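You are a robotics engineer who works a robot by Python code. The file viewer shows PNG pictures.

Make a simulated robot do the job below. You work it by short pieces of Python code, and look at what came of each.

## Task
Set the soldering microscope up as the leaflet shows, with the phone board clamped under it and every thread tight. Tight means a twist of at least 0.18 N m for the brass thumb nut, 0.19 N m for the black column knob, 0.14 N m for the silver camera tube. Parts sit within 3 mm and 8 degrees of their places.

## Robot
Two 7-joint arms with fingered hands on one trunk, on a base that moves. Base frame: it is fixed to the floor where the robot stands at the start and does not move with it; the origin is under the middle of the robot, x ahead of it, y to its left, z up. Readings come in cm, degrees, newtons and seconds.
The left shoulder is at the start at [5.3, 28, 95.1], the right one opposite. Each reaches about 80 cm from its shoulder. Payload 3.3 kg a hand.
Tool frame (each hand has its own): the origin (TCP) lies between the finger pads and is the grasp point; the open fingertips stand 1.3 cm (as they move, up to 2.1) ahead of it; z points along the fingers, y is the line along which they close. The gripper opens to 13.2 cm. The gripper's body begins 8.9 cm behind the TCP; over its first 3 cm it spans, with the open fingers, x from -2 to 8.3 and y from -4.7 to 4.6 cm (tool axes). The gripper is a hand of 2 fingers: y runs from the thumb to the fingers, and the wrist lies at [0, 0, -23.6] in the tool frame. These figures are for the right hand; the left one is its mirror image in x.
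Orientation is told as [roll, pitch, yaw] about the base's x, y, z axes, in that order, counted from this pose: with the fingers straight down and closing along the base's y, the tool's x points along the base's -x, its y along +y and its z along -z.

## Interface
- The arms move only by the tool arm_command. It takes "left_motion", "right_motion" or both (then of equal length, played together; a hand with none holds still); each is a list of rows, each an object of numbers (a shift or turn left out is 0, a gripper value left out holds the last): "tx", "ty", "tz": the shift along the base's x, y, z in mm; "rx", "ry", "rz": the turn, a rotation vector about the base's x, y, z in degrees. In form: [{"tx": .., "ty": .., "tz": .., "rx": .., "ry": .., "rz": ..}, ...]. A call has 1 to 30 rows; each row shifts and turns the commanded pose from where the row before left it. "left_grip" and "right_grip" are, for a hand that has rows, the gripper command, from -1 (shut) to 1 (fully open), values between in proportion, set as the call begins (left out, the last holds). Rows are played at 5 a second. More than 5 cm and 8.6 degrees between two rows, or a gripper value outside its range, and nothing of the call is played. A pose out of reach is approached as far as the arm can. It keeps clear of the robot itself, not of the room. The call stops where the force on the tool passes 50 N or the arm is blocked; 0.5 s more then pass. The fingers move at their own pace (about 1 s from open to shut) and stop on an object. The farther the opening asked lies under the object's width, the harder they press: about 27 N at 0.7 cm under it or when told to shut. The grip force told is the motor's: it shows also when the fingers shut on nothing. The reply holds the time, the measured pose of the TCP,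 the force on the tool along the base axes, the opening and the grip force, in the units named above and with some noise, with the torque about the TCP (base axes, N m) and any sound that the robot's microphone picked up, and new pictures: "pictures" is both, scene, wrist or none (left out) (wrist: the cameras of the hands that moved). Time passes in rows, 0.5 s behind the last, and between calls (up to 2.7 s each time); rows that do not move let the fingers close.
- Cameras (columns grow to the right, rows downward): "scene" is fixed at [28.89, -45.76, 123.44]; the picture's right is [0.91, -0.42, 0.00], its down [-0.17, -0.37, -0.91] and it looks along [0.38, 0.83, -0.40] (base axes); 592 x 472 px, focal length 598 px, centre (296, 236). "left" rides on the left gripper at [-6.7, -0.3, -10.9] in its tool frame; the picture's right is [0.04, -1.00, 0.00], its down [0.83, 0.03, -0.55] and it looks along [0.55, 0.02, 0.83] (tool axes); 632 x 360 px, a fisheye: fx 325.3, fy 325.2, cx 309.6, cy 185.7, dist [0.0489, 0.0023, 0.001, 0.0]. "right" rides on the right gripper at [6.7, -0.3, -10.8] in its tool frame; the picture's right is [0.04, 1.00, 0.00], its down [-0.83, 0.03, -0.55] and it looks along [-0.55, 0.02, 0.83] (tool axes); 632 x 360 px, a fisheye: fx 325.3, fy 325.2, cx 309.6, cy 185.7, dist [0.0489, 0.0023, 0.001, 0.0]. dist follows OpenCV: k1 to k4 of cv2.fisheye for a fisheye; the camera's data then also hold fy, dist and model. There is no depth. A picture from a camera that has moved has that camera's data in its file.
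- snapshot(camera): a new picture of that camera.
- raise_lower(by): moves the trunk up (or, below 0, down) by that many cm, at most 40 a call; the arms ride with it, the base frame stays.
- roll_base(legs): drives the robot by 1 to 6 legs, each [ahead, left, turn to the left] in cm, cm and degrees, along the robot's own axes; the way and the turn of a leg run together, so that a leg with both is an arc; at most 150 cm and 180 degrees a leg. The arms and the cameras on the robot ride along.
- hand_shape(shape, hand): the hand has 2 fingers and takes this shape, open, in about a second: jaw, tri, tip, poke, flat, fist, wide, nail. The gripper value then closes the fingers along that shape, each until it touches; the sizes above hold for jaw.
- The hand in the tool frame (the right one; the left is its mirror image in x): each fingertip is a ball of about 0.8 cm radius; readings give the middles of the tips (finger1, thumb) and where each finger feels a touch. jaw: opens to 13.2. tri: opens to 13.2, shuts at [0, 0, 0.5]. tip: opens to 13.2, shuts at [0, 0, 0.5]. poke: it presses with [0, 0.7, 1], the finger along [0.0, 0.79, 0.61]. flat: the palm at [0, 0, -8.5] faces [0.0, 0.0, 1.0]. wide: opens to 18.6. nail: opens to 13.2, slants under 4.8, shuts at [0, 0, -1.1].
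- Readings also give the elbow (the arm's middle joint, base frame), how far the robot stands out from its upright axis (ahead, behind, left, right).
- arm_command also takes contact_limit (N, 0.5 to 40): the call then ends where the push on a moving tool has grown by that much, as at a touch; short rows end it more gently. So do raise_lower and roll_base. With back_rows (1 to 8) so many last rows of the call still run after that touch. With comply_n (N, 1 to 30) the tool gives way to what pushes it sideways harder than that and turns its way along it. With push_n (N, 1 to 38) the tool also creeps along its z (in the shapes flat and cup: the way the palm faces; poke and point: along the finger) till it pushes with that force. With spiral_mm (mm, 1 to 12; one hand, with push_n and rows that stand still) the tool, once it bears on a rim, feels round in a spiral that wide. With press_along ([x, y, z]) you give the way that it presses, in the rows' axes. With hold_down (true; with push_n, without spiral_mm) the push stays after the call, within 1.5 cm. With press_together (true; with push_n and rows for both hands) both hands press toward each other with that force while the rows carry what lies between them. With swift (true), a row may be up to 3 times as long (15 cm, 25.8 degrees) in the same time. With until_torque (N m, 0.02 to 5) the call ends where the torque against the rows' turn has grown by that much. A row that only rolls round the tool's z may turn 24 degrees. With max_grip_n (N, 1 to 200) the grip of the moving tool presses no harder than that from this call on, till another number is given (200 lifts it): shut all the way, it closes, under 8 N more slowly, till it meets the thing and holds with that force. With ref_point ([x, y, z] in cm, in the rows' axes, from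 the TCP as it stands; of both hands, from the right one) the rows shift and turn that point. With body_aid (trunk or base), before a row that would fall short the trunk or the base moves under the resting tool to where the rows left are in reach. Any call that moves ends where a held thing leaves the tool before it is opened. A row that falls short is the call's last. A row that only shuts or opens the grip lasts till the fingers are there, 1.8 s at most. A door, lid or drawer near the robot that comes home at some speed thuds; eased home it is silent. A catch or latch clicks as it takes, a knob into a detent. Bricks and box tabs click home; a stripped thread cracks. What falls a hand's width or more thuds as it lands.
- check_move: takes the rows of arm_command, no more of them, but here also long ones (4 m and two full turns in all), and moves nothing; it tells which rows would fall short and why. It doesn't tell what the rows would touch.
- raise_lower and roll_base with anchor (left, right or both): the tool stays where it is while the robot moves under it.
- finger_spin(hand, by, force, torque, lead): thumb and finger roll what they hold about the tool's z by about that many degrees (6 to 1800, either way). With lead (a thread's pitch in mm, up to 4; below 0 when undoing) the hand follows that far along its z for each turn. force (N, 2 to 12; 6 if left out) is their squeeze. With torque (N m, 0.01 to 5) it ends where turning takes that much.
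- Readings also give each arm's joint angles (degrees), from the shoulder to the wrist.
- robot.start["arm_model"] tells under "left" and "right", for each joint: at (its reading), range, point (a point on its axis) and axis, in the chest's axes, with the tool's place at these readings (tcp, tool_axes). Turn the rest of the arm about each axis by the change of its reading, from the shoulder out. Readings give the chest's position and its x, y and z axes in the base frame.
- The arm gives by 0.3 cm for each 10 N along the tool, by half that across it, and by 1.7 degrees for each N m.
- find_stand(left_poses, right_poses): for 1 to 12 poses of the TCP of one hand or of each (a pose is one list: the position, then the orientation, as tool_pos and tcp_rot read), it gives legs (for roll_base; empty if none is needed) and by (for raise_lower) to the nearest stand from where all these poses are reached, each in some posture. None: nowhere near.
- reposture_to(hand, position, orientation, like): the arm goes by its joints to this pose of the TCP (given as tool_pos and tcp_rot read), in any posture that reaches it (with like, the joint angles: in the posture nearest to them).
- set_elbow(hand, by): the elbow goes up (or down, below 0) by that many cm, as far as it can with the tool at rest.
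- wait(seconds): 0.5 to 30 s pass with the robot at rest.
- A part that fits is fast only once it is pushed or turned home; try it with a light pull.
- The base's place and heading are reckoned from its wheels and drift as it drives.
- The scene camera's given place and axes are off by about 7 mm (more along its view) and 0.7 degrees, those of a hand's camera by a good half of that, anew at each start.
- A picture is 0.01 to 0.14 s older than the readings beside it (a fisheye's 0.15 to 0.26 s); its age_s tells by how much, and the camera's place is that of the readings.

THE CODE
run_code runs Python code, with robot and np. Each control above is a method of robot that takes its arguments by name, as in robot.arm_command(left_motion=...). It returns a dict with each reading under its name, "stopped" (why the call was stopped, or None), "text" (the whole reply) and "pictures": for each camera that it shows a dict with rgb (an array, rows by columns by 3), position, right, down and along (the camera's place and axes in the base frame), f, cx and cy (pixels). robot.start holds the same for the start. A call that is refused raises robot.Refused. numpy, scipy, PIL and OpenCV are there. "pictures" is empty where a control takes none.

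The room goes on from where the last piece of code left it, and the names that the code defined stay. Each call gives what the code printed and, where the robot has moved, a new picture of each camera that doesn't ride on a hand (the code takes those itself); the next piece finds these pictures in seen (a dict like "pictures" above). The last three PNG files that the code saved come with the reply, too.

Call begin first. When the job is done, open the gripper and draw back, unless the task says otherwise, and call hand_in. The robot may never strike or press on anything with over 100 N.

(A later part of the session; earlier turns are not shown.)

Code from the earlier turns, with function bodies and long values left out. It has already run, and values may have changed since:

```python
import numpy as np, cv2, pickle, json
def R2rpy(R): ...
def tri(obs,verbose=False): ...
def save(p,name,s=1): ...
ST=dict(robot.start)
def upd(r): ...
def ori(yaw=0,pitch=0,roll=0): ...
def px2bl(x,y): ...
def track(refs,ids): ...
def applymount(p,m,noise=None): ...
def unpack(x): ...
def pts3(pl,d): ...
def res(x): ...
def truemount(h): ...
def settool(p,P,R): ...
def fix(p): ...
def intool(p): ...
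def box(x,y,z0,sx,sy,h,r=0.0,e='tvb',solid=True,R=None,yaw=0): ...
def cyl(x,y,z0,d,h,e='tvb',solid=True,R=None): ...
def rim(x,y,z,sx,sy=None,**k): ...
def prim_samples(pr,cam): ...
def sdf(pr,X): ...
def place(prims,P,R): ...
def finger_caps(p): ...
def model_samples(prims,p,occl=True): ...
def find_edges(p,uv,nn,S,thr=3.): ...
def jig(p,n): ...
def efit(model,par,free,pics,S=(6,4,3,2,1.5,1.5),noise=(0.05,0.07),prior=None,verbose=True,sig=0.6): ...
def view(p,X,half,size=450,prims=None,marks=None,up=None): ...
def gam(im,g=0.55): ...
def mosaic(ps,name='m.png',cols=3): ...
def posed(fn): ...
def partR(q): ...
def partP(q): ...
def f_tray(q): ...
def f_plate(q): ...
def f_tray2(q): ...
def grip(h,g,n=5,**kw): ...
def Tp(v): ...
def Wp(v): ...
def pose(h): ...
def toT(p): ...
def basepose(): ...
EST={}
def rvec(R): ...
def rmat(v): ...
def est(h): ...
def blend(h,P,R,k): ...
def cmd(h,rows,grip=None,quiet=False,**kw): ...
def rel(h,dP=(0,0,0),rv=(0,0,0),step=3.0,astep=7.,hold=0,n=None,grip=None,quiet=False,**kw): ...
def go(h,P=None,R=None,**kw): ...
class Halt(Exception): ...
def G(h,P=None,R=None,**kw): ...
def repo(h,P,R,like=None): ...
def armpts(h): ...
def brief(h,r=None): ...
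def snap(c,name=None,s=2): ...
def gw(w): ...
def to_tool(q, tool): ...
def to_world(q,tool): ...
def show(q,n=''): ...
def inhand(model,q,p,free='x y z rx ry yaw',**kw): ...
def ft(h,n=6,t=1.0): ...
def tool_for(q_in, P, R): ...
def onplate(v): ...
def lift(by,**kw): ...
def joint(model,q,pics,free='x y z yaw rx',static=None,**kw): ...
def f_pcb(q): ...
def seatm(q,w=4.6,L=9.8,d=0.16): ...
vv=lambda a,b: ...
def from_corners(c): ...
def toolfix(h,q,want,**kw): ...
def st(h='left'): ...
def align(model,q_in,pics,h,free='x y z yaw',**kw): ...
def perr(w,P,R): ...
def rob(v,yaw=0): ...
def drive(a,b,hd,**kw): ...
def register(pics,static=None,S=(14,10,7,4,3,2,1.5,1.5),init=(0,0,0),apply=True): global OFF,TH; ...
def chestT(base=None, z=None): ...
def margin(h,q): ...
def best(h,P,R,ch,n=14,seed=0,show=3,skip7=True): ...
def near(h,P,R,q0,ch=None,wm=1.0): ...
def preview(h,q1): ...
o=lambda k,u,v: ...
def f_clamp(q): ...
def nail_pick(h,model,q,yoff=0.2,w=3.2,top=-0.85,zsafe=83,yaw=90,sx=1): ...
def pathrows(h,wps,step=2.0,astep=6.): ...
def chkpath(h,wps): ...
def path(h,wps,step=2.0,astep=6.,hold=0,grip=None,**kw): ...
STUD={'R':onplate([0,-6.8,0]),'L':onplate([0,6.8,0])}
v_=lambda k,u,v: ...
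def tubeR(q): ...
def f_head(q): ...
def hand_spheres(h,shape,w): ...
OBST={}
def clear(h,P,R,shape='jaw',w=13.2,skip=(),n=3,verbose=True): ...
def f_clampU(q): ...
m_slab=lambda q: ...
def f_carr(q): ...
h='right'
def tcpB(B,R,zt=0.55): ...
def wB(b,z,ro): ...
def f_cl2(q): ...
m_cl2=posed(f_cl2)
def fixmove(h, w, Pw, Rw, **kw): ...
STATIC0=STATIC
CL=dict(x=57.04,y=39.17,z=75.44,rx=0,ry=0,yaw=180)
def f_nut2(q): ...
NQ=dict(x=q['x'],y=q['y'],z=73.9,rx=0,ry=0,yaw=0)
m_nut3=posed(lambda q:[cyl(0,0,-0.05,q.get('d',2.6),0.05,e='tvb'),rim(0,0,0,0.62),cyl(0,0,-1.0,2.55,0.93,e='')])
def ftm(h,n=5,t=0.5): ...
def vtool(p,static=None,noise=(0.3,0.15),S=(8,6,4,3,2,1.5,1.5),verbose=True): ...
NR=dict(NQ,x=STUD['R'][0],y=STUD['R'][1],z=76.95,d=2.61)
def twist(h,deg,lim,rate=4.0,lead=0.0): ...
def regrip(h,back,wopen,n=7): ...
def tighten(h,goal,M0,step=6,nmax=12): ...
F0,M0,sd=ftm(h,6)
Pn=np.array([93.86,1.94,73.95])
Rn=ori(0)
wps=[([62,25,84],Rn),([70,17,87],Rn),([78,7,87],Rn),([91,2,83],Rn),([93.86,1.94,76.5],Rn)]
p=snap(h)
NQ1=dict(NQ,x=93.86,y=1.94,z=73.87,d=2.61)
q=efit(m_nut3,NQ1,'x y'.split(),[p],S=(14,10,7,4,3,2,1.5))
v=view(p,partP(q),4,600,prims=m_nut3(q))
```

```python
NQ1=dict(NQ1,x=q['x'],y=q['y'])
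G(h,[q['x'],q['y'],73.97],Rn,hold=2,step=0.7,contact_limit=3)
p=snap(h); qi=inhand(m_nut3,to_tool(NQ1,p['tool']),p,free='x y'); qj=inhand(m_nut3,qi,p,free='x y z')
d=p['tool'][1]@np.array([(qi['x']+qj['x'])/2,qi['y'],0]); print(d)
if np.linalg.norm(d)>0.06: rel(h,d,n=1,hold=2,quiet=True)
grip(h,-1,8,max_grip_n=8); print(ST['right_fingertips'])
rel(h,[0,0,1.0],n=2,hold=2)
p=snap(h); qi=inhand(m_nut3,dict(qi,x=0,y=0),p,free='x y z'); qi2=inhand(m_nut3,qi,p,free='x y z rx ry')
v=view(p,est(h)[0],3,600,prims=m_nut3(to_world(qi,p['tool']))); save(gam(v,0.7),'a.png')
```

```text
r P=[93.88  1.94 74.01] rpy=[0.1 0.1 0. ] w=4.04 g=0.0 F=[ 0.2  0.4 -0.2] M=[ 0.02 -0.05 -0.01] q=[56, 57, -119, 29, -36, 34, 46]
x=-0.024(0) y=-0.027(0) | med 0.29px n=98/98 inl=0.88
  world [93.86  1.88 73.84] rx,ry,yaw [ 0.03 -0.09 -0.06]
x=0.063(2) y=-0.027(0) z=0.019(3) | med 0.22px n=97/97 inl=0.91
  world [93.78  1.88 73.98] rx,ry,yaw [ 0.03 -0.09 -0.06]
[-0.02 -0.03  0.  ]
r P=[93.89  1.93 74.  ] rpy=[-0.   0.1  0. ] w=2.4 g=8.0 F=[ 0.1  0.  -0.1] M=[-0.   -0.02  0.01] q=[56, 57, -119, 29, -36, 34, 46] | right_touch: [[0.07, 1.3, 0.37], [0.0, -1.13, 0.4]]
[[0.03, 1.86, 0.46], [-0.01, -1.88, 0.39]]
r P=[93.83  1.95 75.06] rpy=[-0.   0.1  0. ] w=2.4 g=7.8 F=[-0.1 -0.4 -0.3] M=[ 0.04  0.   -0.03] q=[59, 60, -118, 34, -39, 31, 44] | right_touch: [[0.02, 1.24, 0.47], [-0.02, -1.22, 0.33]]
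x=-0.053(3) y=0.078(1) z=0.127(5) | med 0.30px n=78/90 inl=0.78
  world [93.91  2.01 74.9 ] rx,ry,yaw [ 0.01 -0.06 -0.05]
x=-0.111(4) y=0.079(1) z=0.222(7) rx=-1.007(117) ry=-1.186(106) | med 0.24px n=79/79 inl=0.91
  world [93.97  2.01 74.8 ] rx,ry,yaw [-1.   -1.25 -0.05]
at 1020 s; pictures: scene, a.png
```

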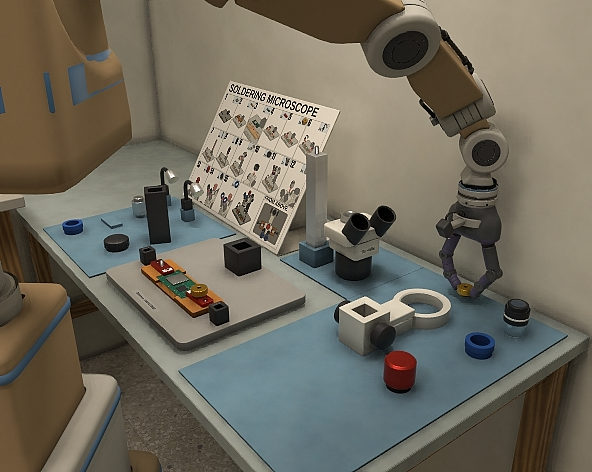

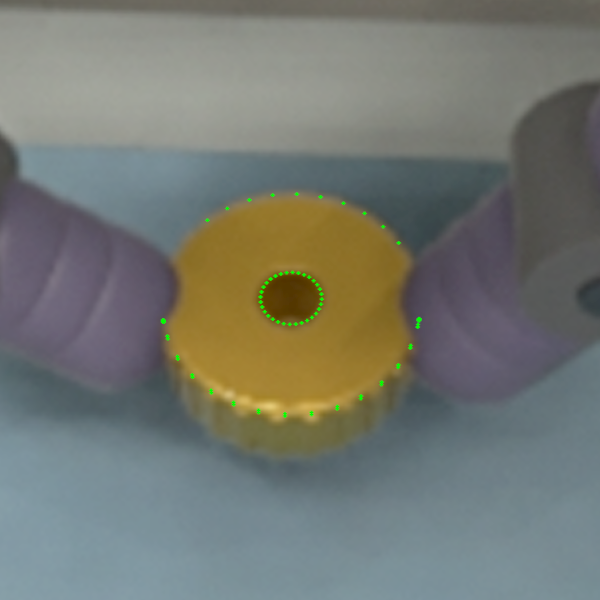

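```python
QI=dict(qi,z=0.14,x=-0.06)
Rn=ori(90)
tg=np.r_[STUD['L'][:2],78.5]; Pt=tg-Rn@partP(QI)
wps=[([93,2,78],ori(0)),([86,4,80],ori(0)),([78,8,81],ori(5)),([70,17,80.5],ori(30)),([62,28,80.5],ori(70)),(Pt+[0,0,1.5],Rn),(Pt,Rn)]
for P_,R_ in wps: clear(h,P_,R_,'jaw',2.2,skip=('nut1',))
path(h,wps,step=2.5,astep=7,hold=3)
p=snap(h); QI=inhand(m_nut3,QI,p,free='x y')
STATIC=STATIC0+m_cl2(CL)+m_nut3(NR)
w_=align(m_nut3,QI,[p],h,free='x y z'); show(w_); print(STUD['L'])
v=view(p,partP(w_)-[0,0,2],5,700,prims=m_nut3(to_world(QI,p['tool']))+STATIC); save(gam(v,0.7),'a.png')
```

```text
clear [93  2 78] [(3.2, 'wall', [0, 0, -16]), (4.0, 'carrier', [0, 2, 0]), (5.1, 'eye1', [0, -4, -2])]
clear [86  4 80] [(4.2, 'carrier', [0, 2, 0]), (4.4, 'head', [0, 5, -4]), (9.3, 'cup1', [0, -3, -1])]
clear [78  8 81] [(3.0, 'head', [0, 5, -4]), (3.4, 'carrier', [0, -2, 0]), (10.7, 'slab', [0, 3, -1])]
clear [70.  17.  80.5] [(5.4, 'slab', [0, 2, 0]), (6.5, 'carrier', [0, -3, -1]), (7.6, 'head', [0, -5, -4])]
clear [62.  28.  80.5] [(3.5, 'nutR', [0, 2, 0]), (3.7, 'plate', [0, -2, 0]), (5.4, 'slab', [0, 2, 0])]
clear [57.2 39.1 80.1] [(2.8, 'plate', [0, 2, 0]), (5.0, 'slab', [0, 2, 0]), (11.8, 'nutR', [0, 2, 0])]
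clear [57.2 39.1 78.6] [(1.6, 'plate', [0, 2, 0]), (3.5, 'slab', [0, 2, 0]), (11.6, 'nutR', [0, 2, 0])]
r P=[56.95 38.97 78.73] rpy=[-0.3 -0.2 89.9] w=2.38 g=8.2 F=[ 0.2 -0.1 -0.6] M=[-0.01  0.01 -0.01] q=[76, 16, -112, 95, -65, -17, 39] | right_touch: [[-0.03, 1.39, 0.38], [0.04, -1.36, 0.41]]
x=-0.055(1) y=0.065(1) | med 0.36px n=75/91 inl=0.75
  world [57.01 39.08 78.54] rx,ry,yaw [ 0.25 -0.12 89.87]
x=56.955(1) y=39.134(3) z=78.553(5) | med 0.28px n=300/316 inl=0.81
 [56.96 39.13 78.55] rx,ry,yaw [ 0.25 -0.12 89.87]
[57.08 39.13 73.79]
at 1027 s; pictures: scene, a.png
```

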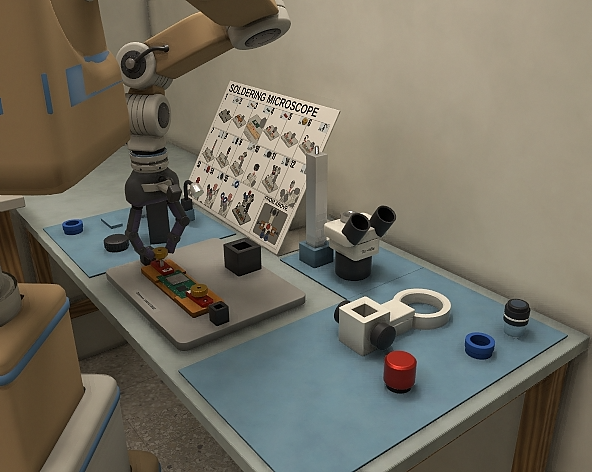

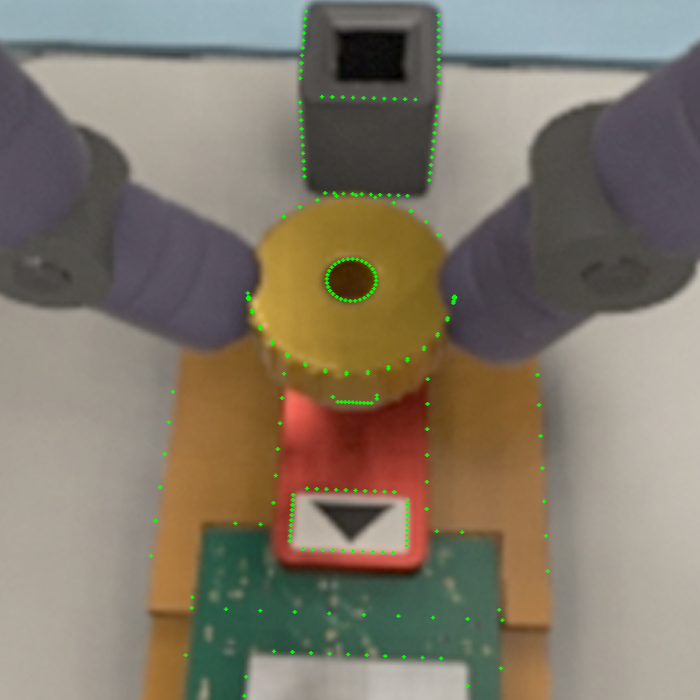

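```python
rel(h,[0.11,0.0,-0.3],n=1,hold=2,quiet=True)
p=snap(h); w_=align(m_nut3,QI,[p],h,free='x y z')
d=np.r_[STUD['L'][:2]-partP(w_)[:2],0]; print(d)
if np.linalg.norm(d)>0.05: rel(h,d*0.8,n=1,hold=2,quiet=True)
r=rel(h,[0,0,-1.2],n=12,contact_limit=2.0)
p=snap(h); QI2=inhand(m_nut3,QI,p,free='x y rx ry'); w_=align(m_nut3,QI,[p],h,free='x y z')
s=snap('scene')
mosaic([gam(view(x,partP(w_)-[0,0,1],3.5,600,up=[0,0,1]),0.7) for x in (p,s)],'a.png',2)
```

```text
x=57.135(1) y=39.137(3) z=78.169(5) | med 0.26px n=280/290 inl=0.86
[-0.06 -0.    0.  ]
r P=[57.01 39.07 77.51] rpy=[-0.2 -0.1 89.9] w=2.37 g=8.0 F=[-1.7 -2.9 -0.4] M=[-0.02  0.   -0.01] q=[74, 15, -113, 93, -64, -17, 37] STOP:stopped in row 10 (right hand): the force on the tool changed by as much as was asked; the commanded pose now lies on the row's line, as far along as the tool got | right_touch: [[0.03, 1.29, 0.55], [0.0, -1.22, 0.5]] / stopped in row 10 (right hand): the force on the tool changed by as much as was asked; the commanded pose now lies on the row's line, as far along as the tool got
x=-0.001(1) y=0.073(1) rx=-0.465(150) ry=1.107(85) | med 0.25px n=76/91 inl=0.87
  world [56.99 39.08 77.38] rx,ry,yaw [-0.85 -0.64 89.84]
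x=57.068(1) y=39.188(3) z=77.303(5) | med 0.24px n=292/302 inl=0.86
at 1031 s; pictures: scene, a.png
```

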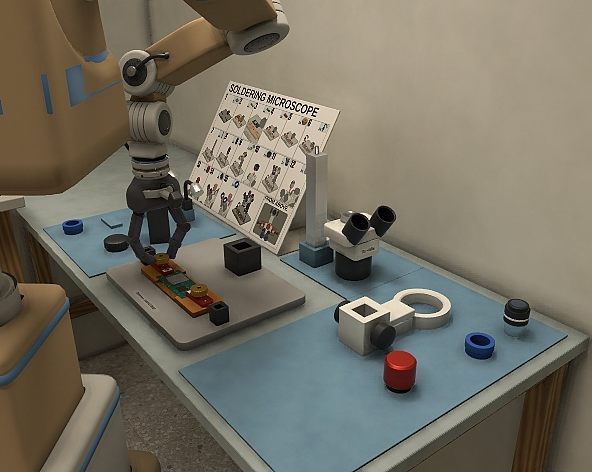

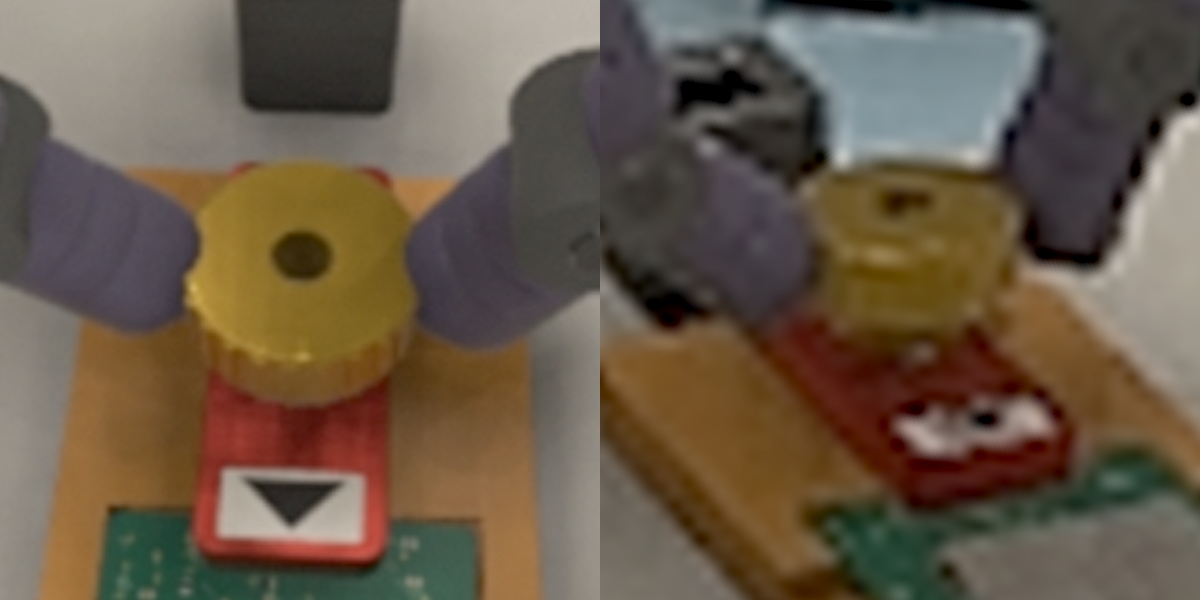

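```python
rel(h,[-0.03,-0.05,0],n=1,hold=2)
r=rel(h,n=3,push_n=2)
r=rel(h,[0,0,0],[0,0,-110],n=16,push_n=2,until_torque=0.1)
rel(h,[0,0,0.03],n=1,quiet=True)
grip(h,gw(3.4),4,quiet=True)
rel(h,[0,0,0],[0,0,110],astep=8,hold=2)
p=snap(h); NL=dict(NR,x=STUD['L'][0],y=STUD['L'][1],z=77.38)
q=joint(m_nut3,NL,[p],free='z')
Pv,Rv,pp=vtool(p,STATIC+m_nut3(q)); print(Pv,R2rpy(Rv))
d=np.array([STUD['L'][0],STUD['L'][1],q['z']+0.05])-Pv; print(d)
rel(h,d,n=1,hold=2,quiet=True)
r=upd(robot.finger_spin(hand=h,by=1080,force=6,torque=0.08,lead=1.2)); EST.pop(h,None); brief(h,r)
p=snap(h); q=joint(m_nut3,dict(NL,z=77.0),[p],free='z')
Pv,Rv,pp=vtool(p,STATIC+m_nut3(q)); print(Pv,R2rpy(Rv))
s=snap('scene')
mosaic([gam(view(x,partP(q)-[0,0,1],3.5,600,up=[0,0,1]),0.7) for x in (p,s)],'a.png',2)
```

```text
r P=[57.01 39.04 77.54] rpy=[-0.2 -0.2 89.9] w=2.36 g=8.0 F=[-1.2 -0.6 -1.9] M=[ 0.02 -0.01 -0.05] q=[74, 15, -112, 93, -64, -17, 37] | right_touch: [[-0.05, 1.32, 0.51], [-0.01, -1.22, 0.42]]
r P=[57.03 39.1  77.4 ] rpy=[-0.3 -0.1 89.9] w=2.37 g=7.8 F=[-1.8 -0.1  0.6] M=[ 0.02  0.03 -0.02] q=[74, 15, -113, 92, -64, -17, 37] | right_touch: [[0.0, 1.35, 0.35], [0.04, -1.16, 0.42]]
r P=[57.05 39.08 77.4 ] rpy=[ -0.3  -0.2 -20.1] w=2.37 g=8.2 F=[-0.5 -1.1  0.8] M=[-0.01  0.    0.01] q=[61, 18, -91, 88, -79, -28, 138] | right_touch: [[0.0, 1.24, 0.37], [-0.01, -1.24, 0.36]]
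r P=[57.04 39.11 77.35] rpy=[-0.1 -0.2 90.1] w=3.59 g=0.0 F=[ 0.2 -0.   0.4] M=[-0.03  0.01  0.01] q=[77, 14, -118, 93, -59, -15, 39]
z=77.331(1) | med 0.30px n=303/321 inl=0.77
 | med 0.28px n=304/321 inl=0.83
[57.14 39.11 77.43] [ 0.1   0.03 89.94]
[-0.06  0.02 -0.05]
r P=[56.89 39.03 76.97] rpy=[-0.5 -0.3 89.4] w=3.27 g=0.0 F=[-0.1  0.1 -0. ] M=[-0.01 -0.01 -0.02] q=[61, 18, -92, 88, -77, -29, 28] | fingers rolled: 1080.0 / strokes: 8
z=77.063(1) | med 0.20px n=311/321 inl=0.91
 | med 0.20px n=310/321 inl=0.91
[57.09 39.07 77.07] [-0.45 -0.2  89.42]
at 1111 s; pictures: scene, a.png
```

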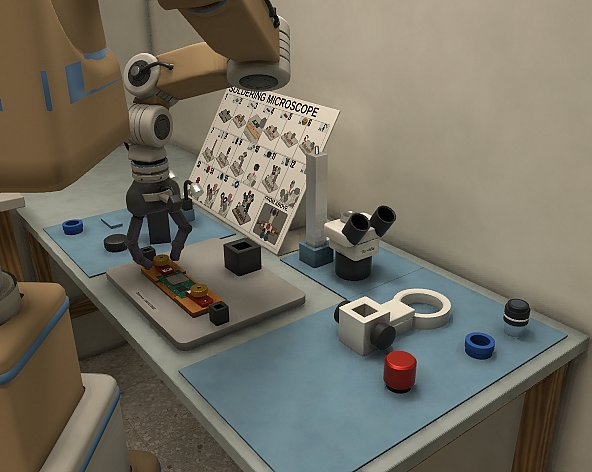

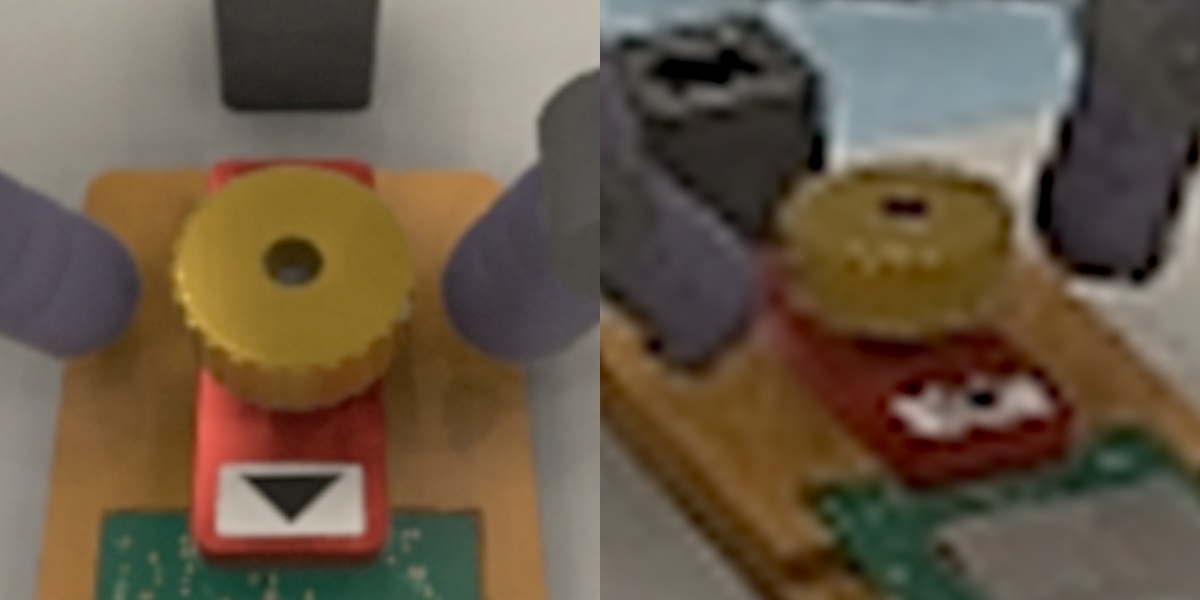

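```python
rel(h,[0,0.05,0.0],n=1,hold=2,quiet=True)
grip(h,-1,7,max_grip_n=200)
for i in range(4):
    r,dn,mz=twist(h,120,0.13,lead=0.1)
    if r['stopped'] or mz>0.09: break
    regrip(h,dn,3.4)
```

```text
r P=[57.05 39.15 76.89] rpy=[-0.3 -0.2 89.4] w=1.91 g=26.8 F=[ 0.1  0.1 -0.2] M=[-0.01  0.03  0.04] q=[62, 18, -94, 88, -76, -28, 29] | right_touch: [[-0.04, 1.19, 0.49], [-0.02, -1.26, 0.44]]
turned 120 F [2.8 0.8 0.1] Mz 0.02 w 1.9 q7 150 | None
regrip F [ 0.4  0.4 -0.2] M0 [-0.01 -0.    0.02] w 2.2 27.2
turned 120 F [ 1.6 -1.2  0.2] Mz 0.017 w 2.2 q7 150 | None
regrip F [ 1.2  0.2 -0.4] M0 [ 0.   -0.01  0.  ] w 2.1 26.8
turned 120 F [ 1.6 -0.4 -0.1] Mz 0.146 w 2.07 q7 149 | None
at 1158 s; pictures: scene
```

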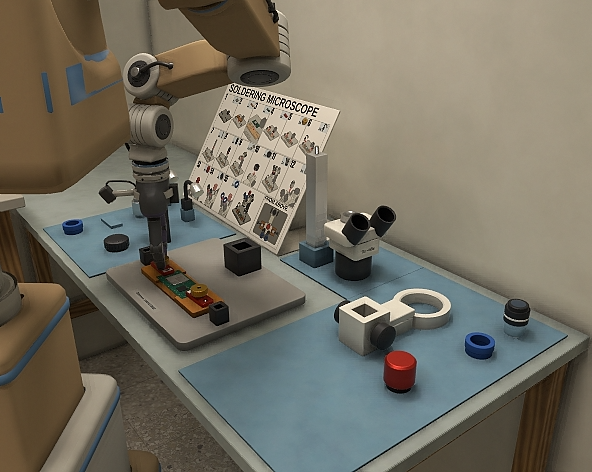

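```python
grip(h,gw(3.4),4,quiet=True); rel(h,[0,0,0.12],n=1,quiet=True)
M0=regrip(h,120,3.4)
mz=tighten(h,0.255,np.array([0,0,0.0]),step=10,nmax=11)
grip(h,gw(3.8),5)
F0,M0,sd=ftm(h,6); print('zero',F0,M0.round(3))
p=snap(h); q=joint(m_nut3,dict(NL,z=76.95),[p],free='z')
```

```text
regrip F [-0.1  0.2  0.1] M0 [-0.01  0.01  0.01] w 2.16 27.2
10 Mz 0.177 F [ 1.4 -1.2 -0.2] w 2.16 q7 48 [] 
20 Mz 0.197 F [ 1.8 -1.1  1. ] w 2.16 q7 57 [] 
30 Mz 0.107 F [ 4.8  4.  -0.1] w 2.16 q7 67 [] 
40 Mz 0.198 F [ 5.9  4.7 -0.2] w 2.1 q7 76 [] 
50 Mz 0.197 F [7.3 4.  0.2] w 2.06 q7 85 [] 
60 Mz 0.237 F [2.9 0.5 0.7] w 2.06 q7 94 [] 
70 Mz 0.257 F [4.1 0.1 1.1] w 2.06 q7 104 [] 
r P=[57.13 39.14 77.06] rpy=[-0.4 -0.4 20.2] w=3.89 g=0.1 F=[ 0.4 -0.4  0.5] M=[0.   0.01 0.02] q=[69, 16, -106, 90, -68, -21, 103]
zero [0.09 0.04 0.02] [ 0.01 -0.01 -0.01]
z=76.960(1) | med 0.36px n=413/467 inl=0.80
at 1197 s; pictures: scene
```

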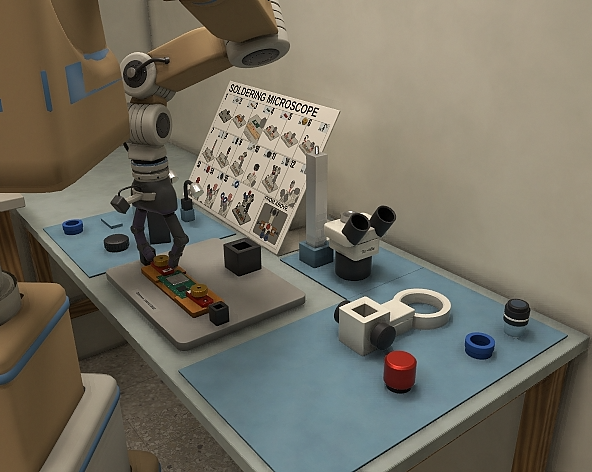

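```python
NL=dict(NL,z=76.96); OBST.pop('nut1',None); OBST['nutL']=[cyl(*STUD['L'][:2],75.4,2.6,1.55)]
STATIC=STATIC0+m_cl2(CL)+m_nut3(NR)+m_nut3(NL)
rel(h,[0,0,5],n=2,quiet=True)
print(rob([36,-26,106],0)); print(basepose()); brief('left')
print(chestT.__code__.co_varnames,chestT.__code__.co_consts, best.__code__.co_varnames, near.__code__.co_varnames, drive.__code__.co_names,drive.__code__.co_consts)
Pp,Rp=rob([38,-24,106],0) if isinstance(rob([38,-24,106],0),tuple) else (rob([38,-24,106],0),ori(50))
chkpath(h,[([62,37,90],ori(40)),(Pp,Rp)])
```

```text
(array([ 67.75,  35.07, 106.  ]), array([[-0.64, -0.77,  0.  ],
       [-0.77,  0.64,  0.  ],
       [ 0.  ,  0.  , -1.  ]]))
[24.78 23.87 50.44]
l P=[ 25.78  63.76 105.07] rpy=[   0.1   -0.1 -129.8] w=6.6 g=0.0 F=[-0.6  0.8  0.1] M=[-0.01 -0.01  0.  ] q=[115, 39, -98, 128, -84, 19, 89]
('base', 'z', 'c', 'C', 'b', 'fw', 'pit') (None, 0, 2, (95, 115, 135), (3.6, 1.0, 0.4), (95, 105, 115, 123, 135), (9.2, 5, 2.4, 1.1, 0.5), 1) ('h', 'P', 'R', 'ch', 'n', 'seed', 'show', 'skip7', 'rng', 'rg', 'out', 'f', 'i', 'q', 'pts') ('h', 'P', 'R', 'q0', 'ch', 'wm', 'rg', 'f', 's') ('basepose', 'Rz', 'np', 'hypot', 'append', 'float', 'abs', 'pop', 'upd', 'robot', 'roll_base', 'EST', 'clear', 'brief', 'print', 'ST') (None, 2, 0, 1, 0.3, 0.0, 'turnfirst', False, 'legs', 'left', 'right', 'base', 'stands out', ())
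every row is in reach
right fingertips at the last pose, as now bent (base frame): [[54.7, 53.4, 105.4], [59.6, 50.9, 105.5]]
at 1198 s; pictures: scene
```

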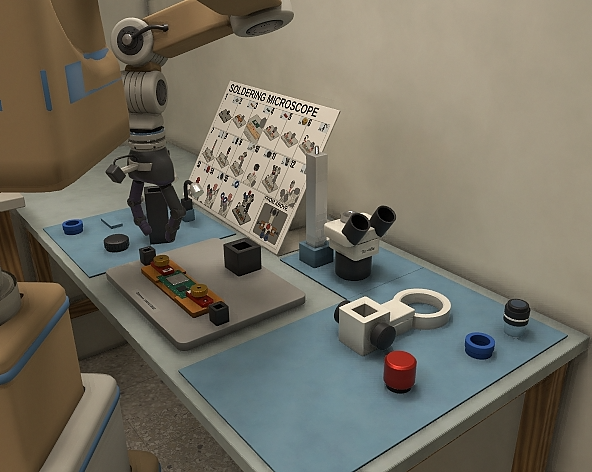

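```python
def tryposes(hh,base,z,poses,q0):
    ch=chestT(base,z); out=[]
    for nm,P_,R_ in poses:
        res=near(hh,np.array(P_,float),R_,np.array(q0,float),ch)
        print(nm,res)
ps=[('lamp1',[74.1,61.8,77],ori(90)),('lamp2',[73.7,73,77],ori(90)),('sockL',[57.05,45.1,78],ori(90)),('sockR',[57.2,19.5,78],ori(270)),('sockRhi',[57.2,19.5,85],ori(270))]
for z in (120,):
    tryposes('left',[16,27.4,-30],z,ps,[60,50,-100,100,-60,-20,0])
```

```text
lamp1 (array([  77.06,   67.67, -103.59,   63.79,  -63.34,    6.75,  -61.68]), np.float64(0.0068538946658969055))
lamp2 (array([  71.18,   69.73, -103.73,   41.2 ,  -62.02,   19.18,  -82.91]), np.float64(0.00910768287804498))
sockL (array([  83.44,   61.51, -112.27,  121.42,  -66.13,  -18.03,   -3.24]), np.float64(0.010362755431971269))
sockR (array([ 71.13,  10.53, -83.34,  66.2 , -84.  , -17.4 , 172.  ]), np.float64(5.743370564902964))
sockRhi (array([ 85.72,   8.98, -94.15,  64.65, -84.  ,   1.78, 172.  ]), np.float64(13.43566739020206))
at 1198 s; pictures: none, as the robot has not moved
```

```python
def tryposes(hh,base,z,poses,q0):
    ch=chestT(base,z)
    for nm,P_,R_,*q7 in poses:
        q=np.array(q0,float)
        if q7: q[6]=q7[0]
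        s_,e=near(hh,np.array(P_,float),R_,q,ch); print(nm,np.round(s_).astype(int),round(e,2),end=' | ')
    print()
ps=[('lamp1',[74.1,61.8,77],ori(90),-60),('lamp2',[73.7,73,77],ori(90),-80),('sockL',[57.05,45.1,78],ori(90),0),('sockR',[57.2,19.5,78],ori(270),-140),('sockRhi',[57.2,19.5,85],ori(270),-140),('mid',[64,40,88],ori(180),-90)]
for base in ([16,27.4,-30],[19,28,-35],[21,30,-40]):
  for z in (116,122):
    print(base,z); tryposes('left',base,z,ps,[70,40,-105,90,-60,-10,0])
```

```text
[16, 27.4, -30] 116
lamp1 [  89   71 -110   70  -68    7  -60] 0.01 | lamp2 [  84   74 -109   48  -68   16  -83] 0.01 | sockL [  97   62 -118  128  -69  -13    2] 0.02 | sockR [  97   10 -117   88  -63    6 -162] 0.01 | sockRhi [ 109   10 -119   95  -63   15 -156] 0.01 | mid [ 121   50 -126  115  -71   11   91] 0.01 | 
[16, 27.4, -30] 122
lamp1 [  71   66 -101   60  -61    7  -63] 0.01 | lamp2 [  66   66 -103   36  -59   22  -83] 0.01 | sockL [  77   61 -109  118  -64  -20   -6] 0.01 | sockR [  85    9 -115   78  -63   -1 -169] 0.01 | sockRhi [  98   10 -118   89  -63    7 -161] 0.01 | mid [ 106   50 -121  110  -68    2   88] 0.01 | 
[19, 28, -35] 116
lamp1 [ 75  86 -93  87 -70   0 -54] 0.02 | lamp2 [-13 100 -30  75 -47  20 -63] 0.0 | sockL [  95   68 -119  139  -71  -19   13] 0.05 | sockR [  98   14 -118  100  -63    1 -150] 0.0 | sockRhi [ 111   14 -118  107  -63   11 -145] 0.0 | mid [ 125   58 -127  129  -73    8  101] 0.02 | 
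[19, 28, -35] 122
lamp1 [ 58  80 -88  79 -58   0 -56] 0.0 | lamp2 [ 40  85 -78  63 -53  13 -73] 0.0 | sockL [  71   67 -108  128  -65  -28    2] 0.02 | sockR [  85   13 -115   91  -63   -6 -158] 0.01 | sockRhi [  99   14 -118  101  -63    3 -149] 0.0 | mid [ 107   58 -122  124  -70   -3   98] 0.01 | 
[21, 30, -40] 116
lamp1 [ -3 104 -37 102 -46   5 -40] 0.0 | lamp2 [ 19 106 -71  89 -37  17 -56] 0.0 | sockL [ 111   60 -147  144  -56  -25   21] 2.37 | sockR [  98   15 -118  105  -63   -1 -142] 0.0 | sockRhi [ 111   16 -118  112  -62    9 -136] 0.0 | mid [ 127   61 -128  138  -74    6  112] 0.04 | 
[21, 30, -40] 122
lamp1 [ 28  90 -66  93 -51  -2 -48] 0.0 | lamp2 [ 11  97 -70  81 -32  15 -56] 0.0 | sockL [  68   67 -109  135  -65  -34   12] 0.03 | sockR [  85   14 -116   96  -63   -8 -150] 0.01 | sockRhi [  99   15 -118  106  -63    1 -141] 0.0 | mid [ 108   61 -123  133  -71   -6  108] 0.02 |
at 1198 s; pictures: none, as the robot has not moved
```

```python
Pp,Rp=rob([34,-20,108],0)
path(h,[([62,37,92],ori(40)),(Pp,Rp)],step=4)
drive(18,28,-34)
```

```text
r P=[ 61.76  37.43 108.02] rpy=[ 0.2  0.1 49.8] w=3.87 g=0.0 F=[ 0.5 -0.2  0.2] M=[-0.03 -0.   -0.02] q=[129, 27, -112, 118, -71, 28, 90]
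l P=[ 57.48  30.82 105.  ] rpy=[ -0.1   0.  145.4] w=6.6 g=0.0 F=[ 0.2 -0.   0.6] M=[0.01 0.04 0.03] q=[116, 38, -98, 128, -84, 20, 89]
r P=[ 34.65  -7.27 108.02] rpy=[  0.3   0.1 -34.9] w=3.87 g=0.1 F=[-0.8  0.6  0.4] M=[-0.    0.04  0.01] q=[129, 27, -112, 118, -71, 28, 90]
base [ 18.29  28.33 -34.56] [37.6, 30.1, 50.3, 45.3]
at 1205 s; pictures: scene
```

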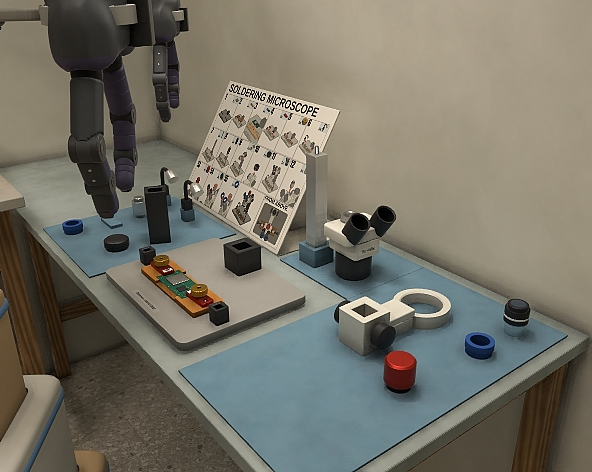

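```python
h='left'
rel('right',[-7,1,10],n=4,quiet=True)
lift(-6)
pics=[]
for P_,R_ in (([60,31,88],ori(150)),([61,39,86],ori(120)),([62,33,85],ori(90))):
    G(h,P_,R_,hold=3,step=3.5); pics.append(snap(h))
register(pics)
mosaic([gam(x,0.7) for x in pics],'a.png',2)
```

```text
l P=[57.47 30.79 99.21] rpy=[ -0.    0.1 145.5] w=6.6 g=0.3 F=[ 0.5  0.6 -0.8] M=[-0.01  0.    0.01] q=[116, 39, -98, 129, -84, 19, 90]
r P=[ 27.86  -6.38 112.16] rpy=[  0.1   0.  -34.9] w=3.87 g=0.0 F=[ 0.5  0.4 -0.9] M=[-0.02 -0.01 -0.03] q=[142, 36, -98, 127, -83, 46, 91]
chest [ 18.75  27.64 120.83] [-48.7, 27.4]
l P=[59.83 30.94 87.93] rpy=[ -0.3   0.1 150. ] w=6.6 g=0.1 F=[ 0.  -0.1 -0.3] M=[0.   0.   0.04] q=[107, 36, -118, 121, -68, 2, 86]
l P=[60.98 38.85 85.67] rpy=[  0.3  -0.3 119.8] w=6.6 g=0.1 F=[-0.4  0.1 -0.2] M=[ 0.01 -0.05  0.01] q=[109, 52, -126, 128, -66, -4, 46]
l P=[61.98 33.09 85.02] rpy=[-0.2  0.2 89.9] w=6.6 g=0.1 F=[ 0.  -0.4 -0.1] M=[ 0.03 -0.02 -0.02] q=[106, 40, -124, 118, -64, -2, 18]
x=0.143(3) y=-0.007(3) z=0.007(2) yaw=0.101(5) | med 0.32px n=1229/1276 inl=0.79
TH 13.257176022671324 OFF [-0.28  0.22  0.  ] base [ 18.14  28.41 -34.66]
at 1214 s; pictures: scene, a.png
```

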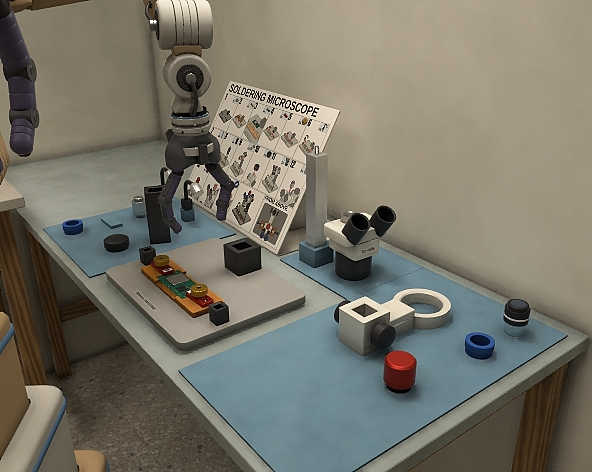

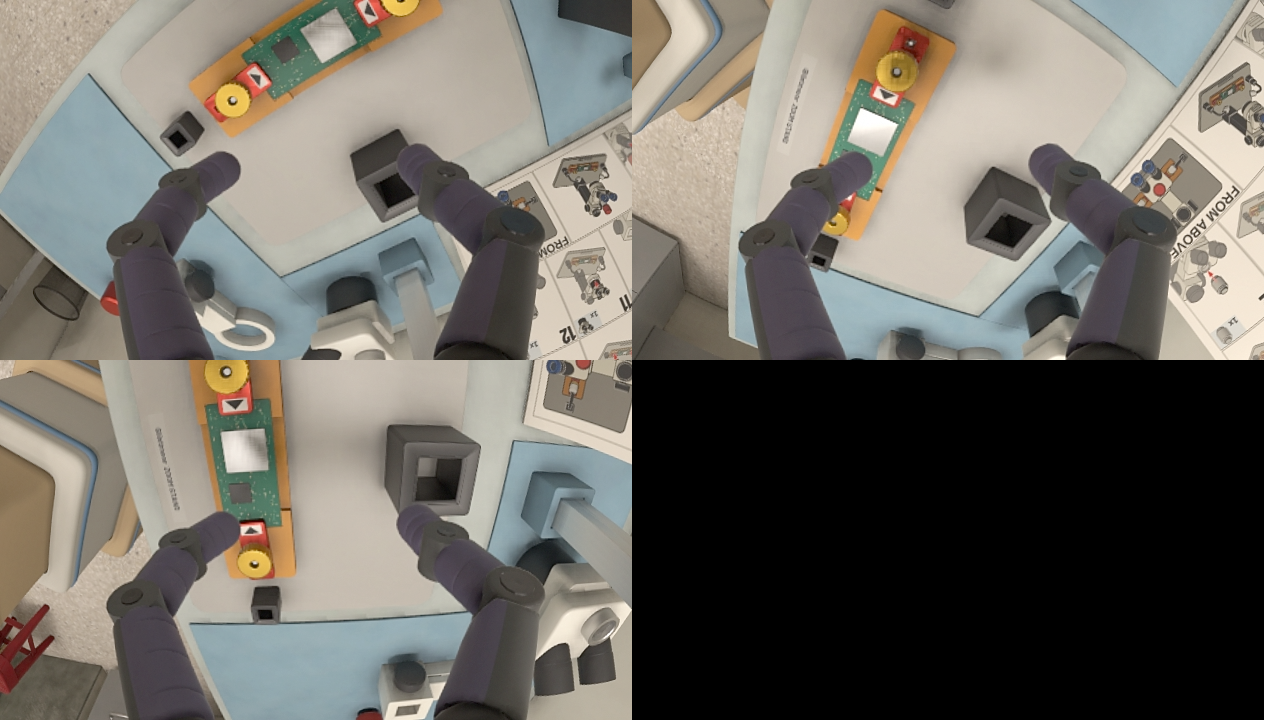

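```python
wps=[([68,48,92],ori(130)),([72,61,90],ori(180)),([71.5,67,84],ori(180,-25)),([73.5,69,87],ori(130,-5)),([74,62,86],ori(90))]
grip(h,gw(3.5),3,quiet=True)
for P_,R_ in wps: clear(h,P_,R_,'jaw',3.5)
chkpath(h,wps)
```

```text
clear [68 48 92] [(8.9, 'spacer', [0, -3, 0]), (9.9, 'lampR', [0, -3, 0]), (16.1, 'plate', [0, 3, 0])]
clear [72 61 90] [(6.2, 'lampR', [0, 3, 0]), (6.6, 'lampL', [0, -3, 0]), (7.4, 'spacer', [0, 3, 0])]
clear [71.5 67.  84. ] [(0.5, 'lampL', [0, -3, 0]), (1.5, 'lampR', [0, 3, 0]), (5.4, 'spacer', [0, 5, -4])]
clear [73.5 69.  87. ] [(3.1, 'lampL', [0, 3, 0]), (5.3, 'lampR', [0, 3, 0]), (9.0, 'spacer', [0, 4, -1])]
clear [74 62 86] [(2.4, 'lampR', [0, -3, 0]), (4.3, 'lampL', [0, 3, 0]), (5.4, 'spacer', [0, 4, -1])]
left hand would fall short: row 7, 8, 9, 10, 11, 12, 13, 14, 15 (row 7: joint 3, 5 at its end (1 is at the shoulder); short by 1.0 cm and 3.0 degrees; another posture of the arm reaches the last pose; with body_aid the robot looks for a place from which the rows are in reach)
left fingertips at the last pose, as now bent (base frame): [[55.8, 76.6, 85.6], [60.6, 77.8, 85.6]]
at 1215 s; pictures: scene
```

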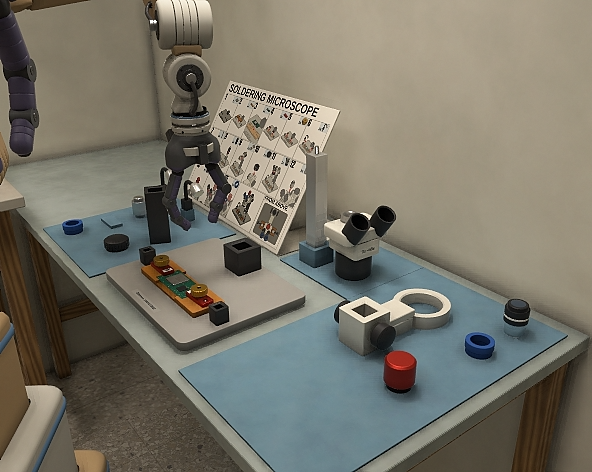

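```python
for wps in ([([70,46,88],ori(110)),([73,60,87],ori(150)),([73,66,86],ori(180,-5)),([73.5,72,86],ori(130)),([74,62,86],ori(90))],
            [([72,42,86],ori(90)),([76,52,86],ori(90)),([74,62,86],ori(90)),([73.7,73,86],ori(90)),([73.7,73,77.5],ori(90))]):
    chkpath(h,wps)
print(armpts(h))
```

```text
every row is in reach
left fingertips at the last pose, as now bent (base frame): [[55.8, 76.7, 85.6], [60.6, 77.8, 85.6]]
every row is in reach
left fingertips at the last pose, as now bent (base frame): [[52.9, 87.3, 77.1], [57.8, 88.5, 77.1]]
[[ 35.8   49.74 120.49]
 [ 64.7   50.74 124.91]
 [ 61.6   33.1  116.01]
 [ 61.45  33.15 108.93]]
at 1215 s; pictures: scene
```

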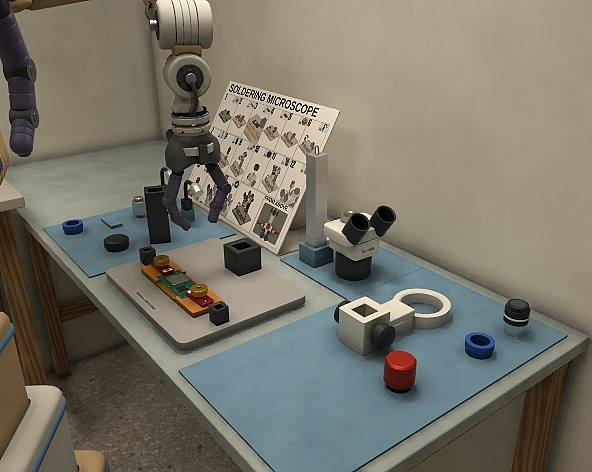

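```python
wps=[([70,46,88],ori(110)),([73,60,87],ori(150)),([73,66,86],ori(180,-5)),([73.5,72,86],ori(130)),([74,62,86],ori(90))]
for P_,R_ in wps: clear(h,P_,R_,'jaw',3.5)
LP=[]
for P_,R_ in wps:
    G(h,P_,R_,hold=3,step=3.5,quiet=True); LP.append(snap(h))
brief(h)
mosaic([gam(view(x,[74,61,78],6,450,up=[0,0,1]),0.6) for x in (LP[1],LP[2],LP[4])]+[gam(view(x,[73.7,72,78],6,450,up=[0,0,1]),0.6) for x in (LP[1],LP[2],LP[3])],'a.png',3)
s=snap('scene'); save(gam(view(s,[74,66,77],9,700,up=[0,0,1]),0.6),'b.png')
```

```text
clear [70 46 88] [(8.4, 'lampR', [0, -3, 0]), (9.0, 'spacer', [0, 3, 0]), (12.5, 'leaflet', [0, -4, -1])]
clear [73 60 87] [(3.1, 'lampR', [0, -3, 0]), (4.6, 'lampL', [0, -3, 0]), (5.0, 'spacer', [0, 3, 0])]
clear [73 66 86] [(2.2, 'lampL', [0, -3, 0]), (2.2, 'lampR', [0, 3, 0]), (7.6, 'spacer', [0, 4, -1])]
clear [73.5 72.  86. ] [(2.2, 'lampL', [0, -3, 0]), (7.5, 'lampR', [0, 3, 0]), (8.5, 'tube', [0, 3, 0])]
clear [74 62 86] [(2.4, 'lampR', [0, -3, 0]), (4.3, 'lampL', [0, 3, 0]), (5.4, 'spacer', [0, 4, -1])]
l P=[73.88 61.85 86.04] rpy=[-0.3 -0.  89.9] w=3.5 g=0.0 F=[-0.5  0.2  0.3] M=[-0.   -0.01  0.  ] q=[103, 86, -113, 88, -79, 1, -53]
at 1225 s; pictures: scene, a.png, b.png
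```

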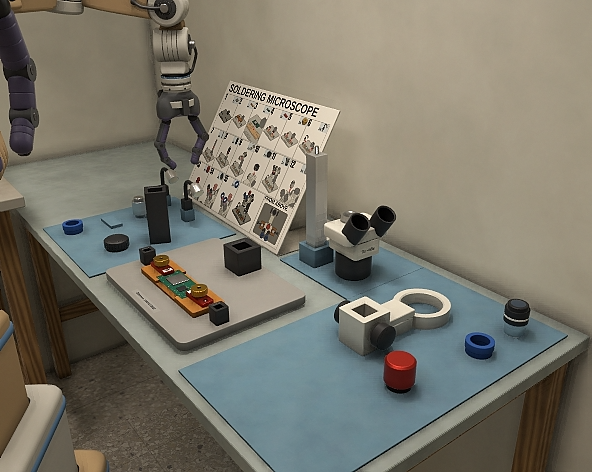

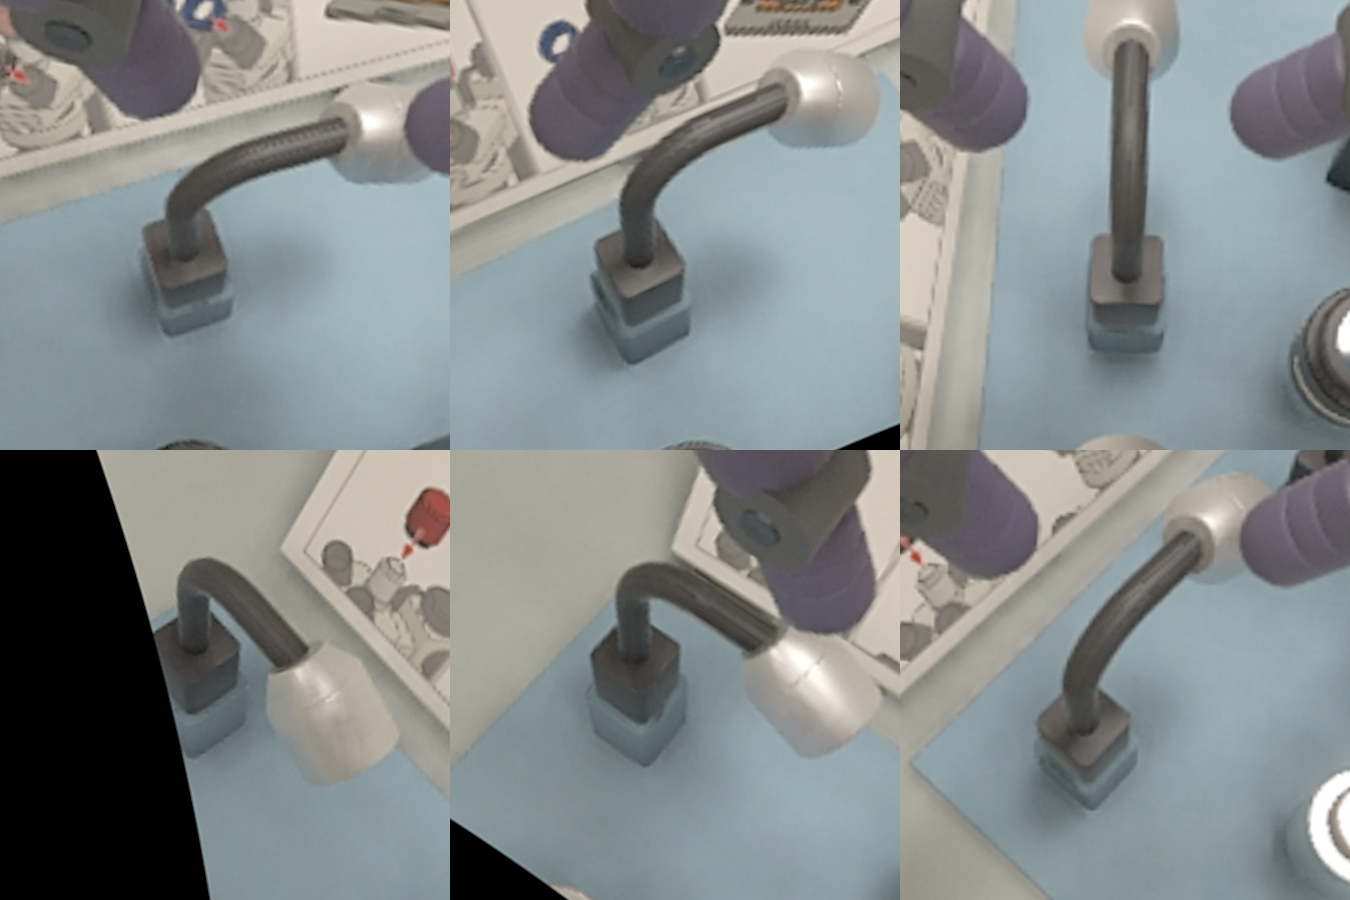

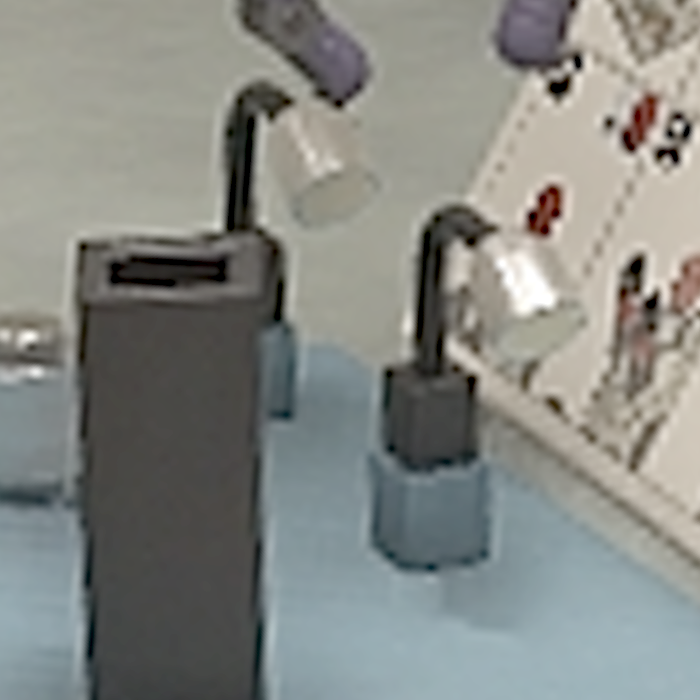

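```python
def f_lamp(q): return [box(0,0,-q['hb'],q['w'],q['w'],q['hb'],0.15,e='tv'),cyl(0,0,0,q['dn'],2.2,e='v')]
def f_lampH(q): return f_lamp(q)+[box(0,0,72.4-q['z'],q['wh'],q['wh'],q['z']-72.4-q['hb'],0.15,e='tvb')]
m_lamp=posed(f_lamp); m_lampH=posed(f_lampH)
vs=[view(x,[74,61,78],6,450,up=[0,0,1]) for x in (LP[1],LP[2],LP[4])]
X1=tri([(vs[0],(184,253)),(vs[1],(640-450,259)),(vs[2],(1127-900,272))],True)
vs2=[view(x,[73.7,72,78],6,450,up=[0,0,1]) for x in (LP[2],LP[3])]
X2=tri([(vs2[0],(635-450,652-450)),(vs2[1],(1083-900,724-450))],True)
g=dict(x=X1[0],y=X1[1],z=X1[2],yaw=0,w=1.85,hb=2.2,dn=0.8,wh=2.3)
L1=efit(m_lampH,g,'x y z yaw w hb dn wh'.split(),[LP[1],LP[2],LP[4]],S=(5,4,3,2,1.5,1.5))
L2=efit(m_lampH,dict(L1,x=X2[0],y=X2[1]),'x y z yaw'.split(),[LP[2],LP[3]],S=(5,4,3,2,1.5,1.5))
mosaic([gam(view(x,partP(L1)-[0,0,1.5],3.5,450,up=[0,0,1],prims=m_lampH(L1)),0.6) for x in L1['_pics']]+[gam(view(x,partP(L2)-[0,0,1.5],3.5,450,up=[0,0,1],prims=m_lampH(L2)),0.6) for x in L2['_pics']],'a.png',3)
```

```text
[73.85 62.16 77.32] [[1.7, -2.4], [-0.4, 0.1], [1.7, 2.1]]
[73.84 73.58 77.28] [[-2.6, 1.9], [-1.5, -3.0]]
x=73.949(3) y=62.114(3) z=77.361(5) yaw=-0.428(39) w=1.941(1) hb=2.344(5) dn=0.762(1) wh=2.348(1) | med 0.36px n=390/407 inl=0.71
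x=73.879(4) y=73.595(4) z=77.336(4) yaw=0.565(70) | med 0.38px n=241/281 inl=0.73
at 1225 s; pictures: a.png
```

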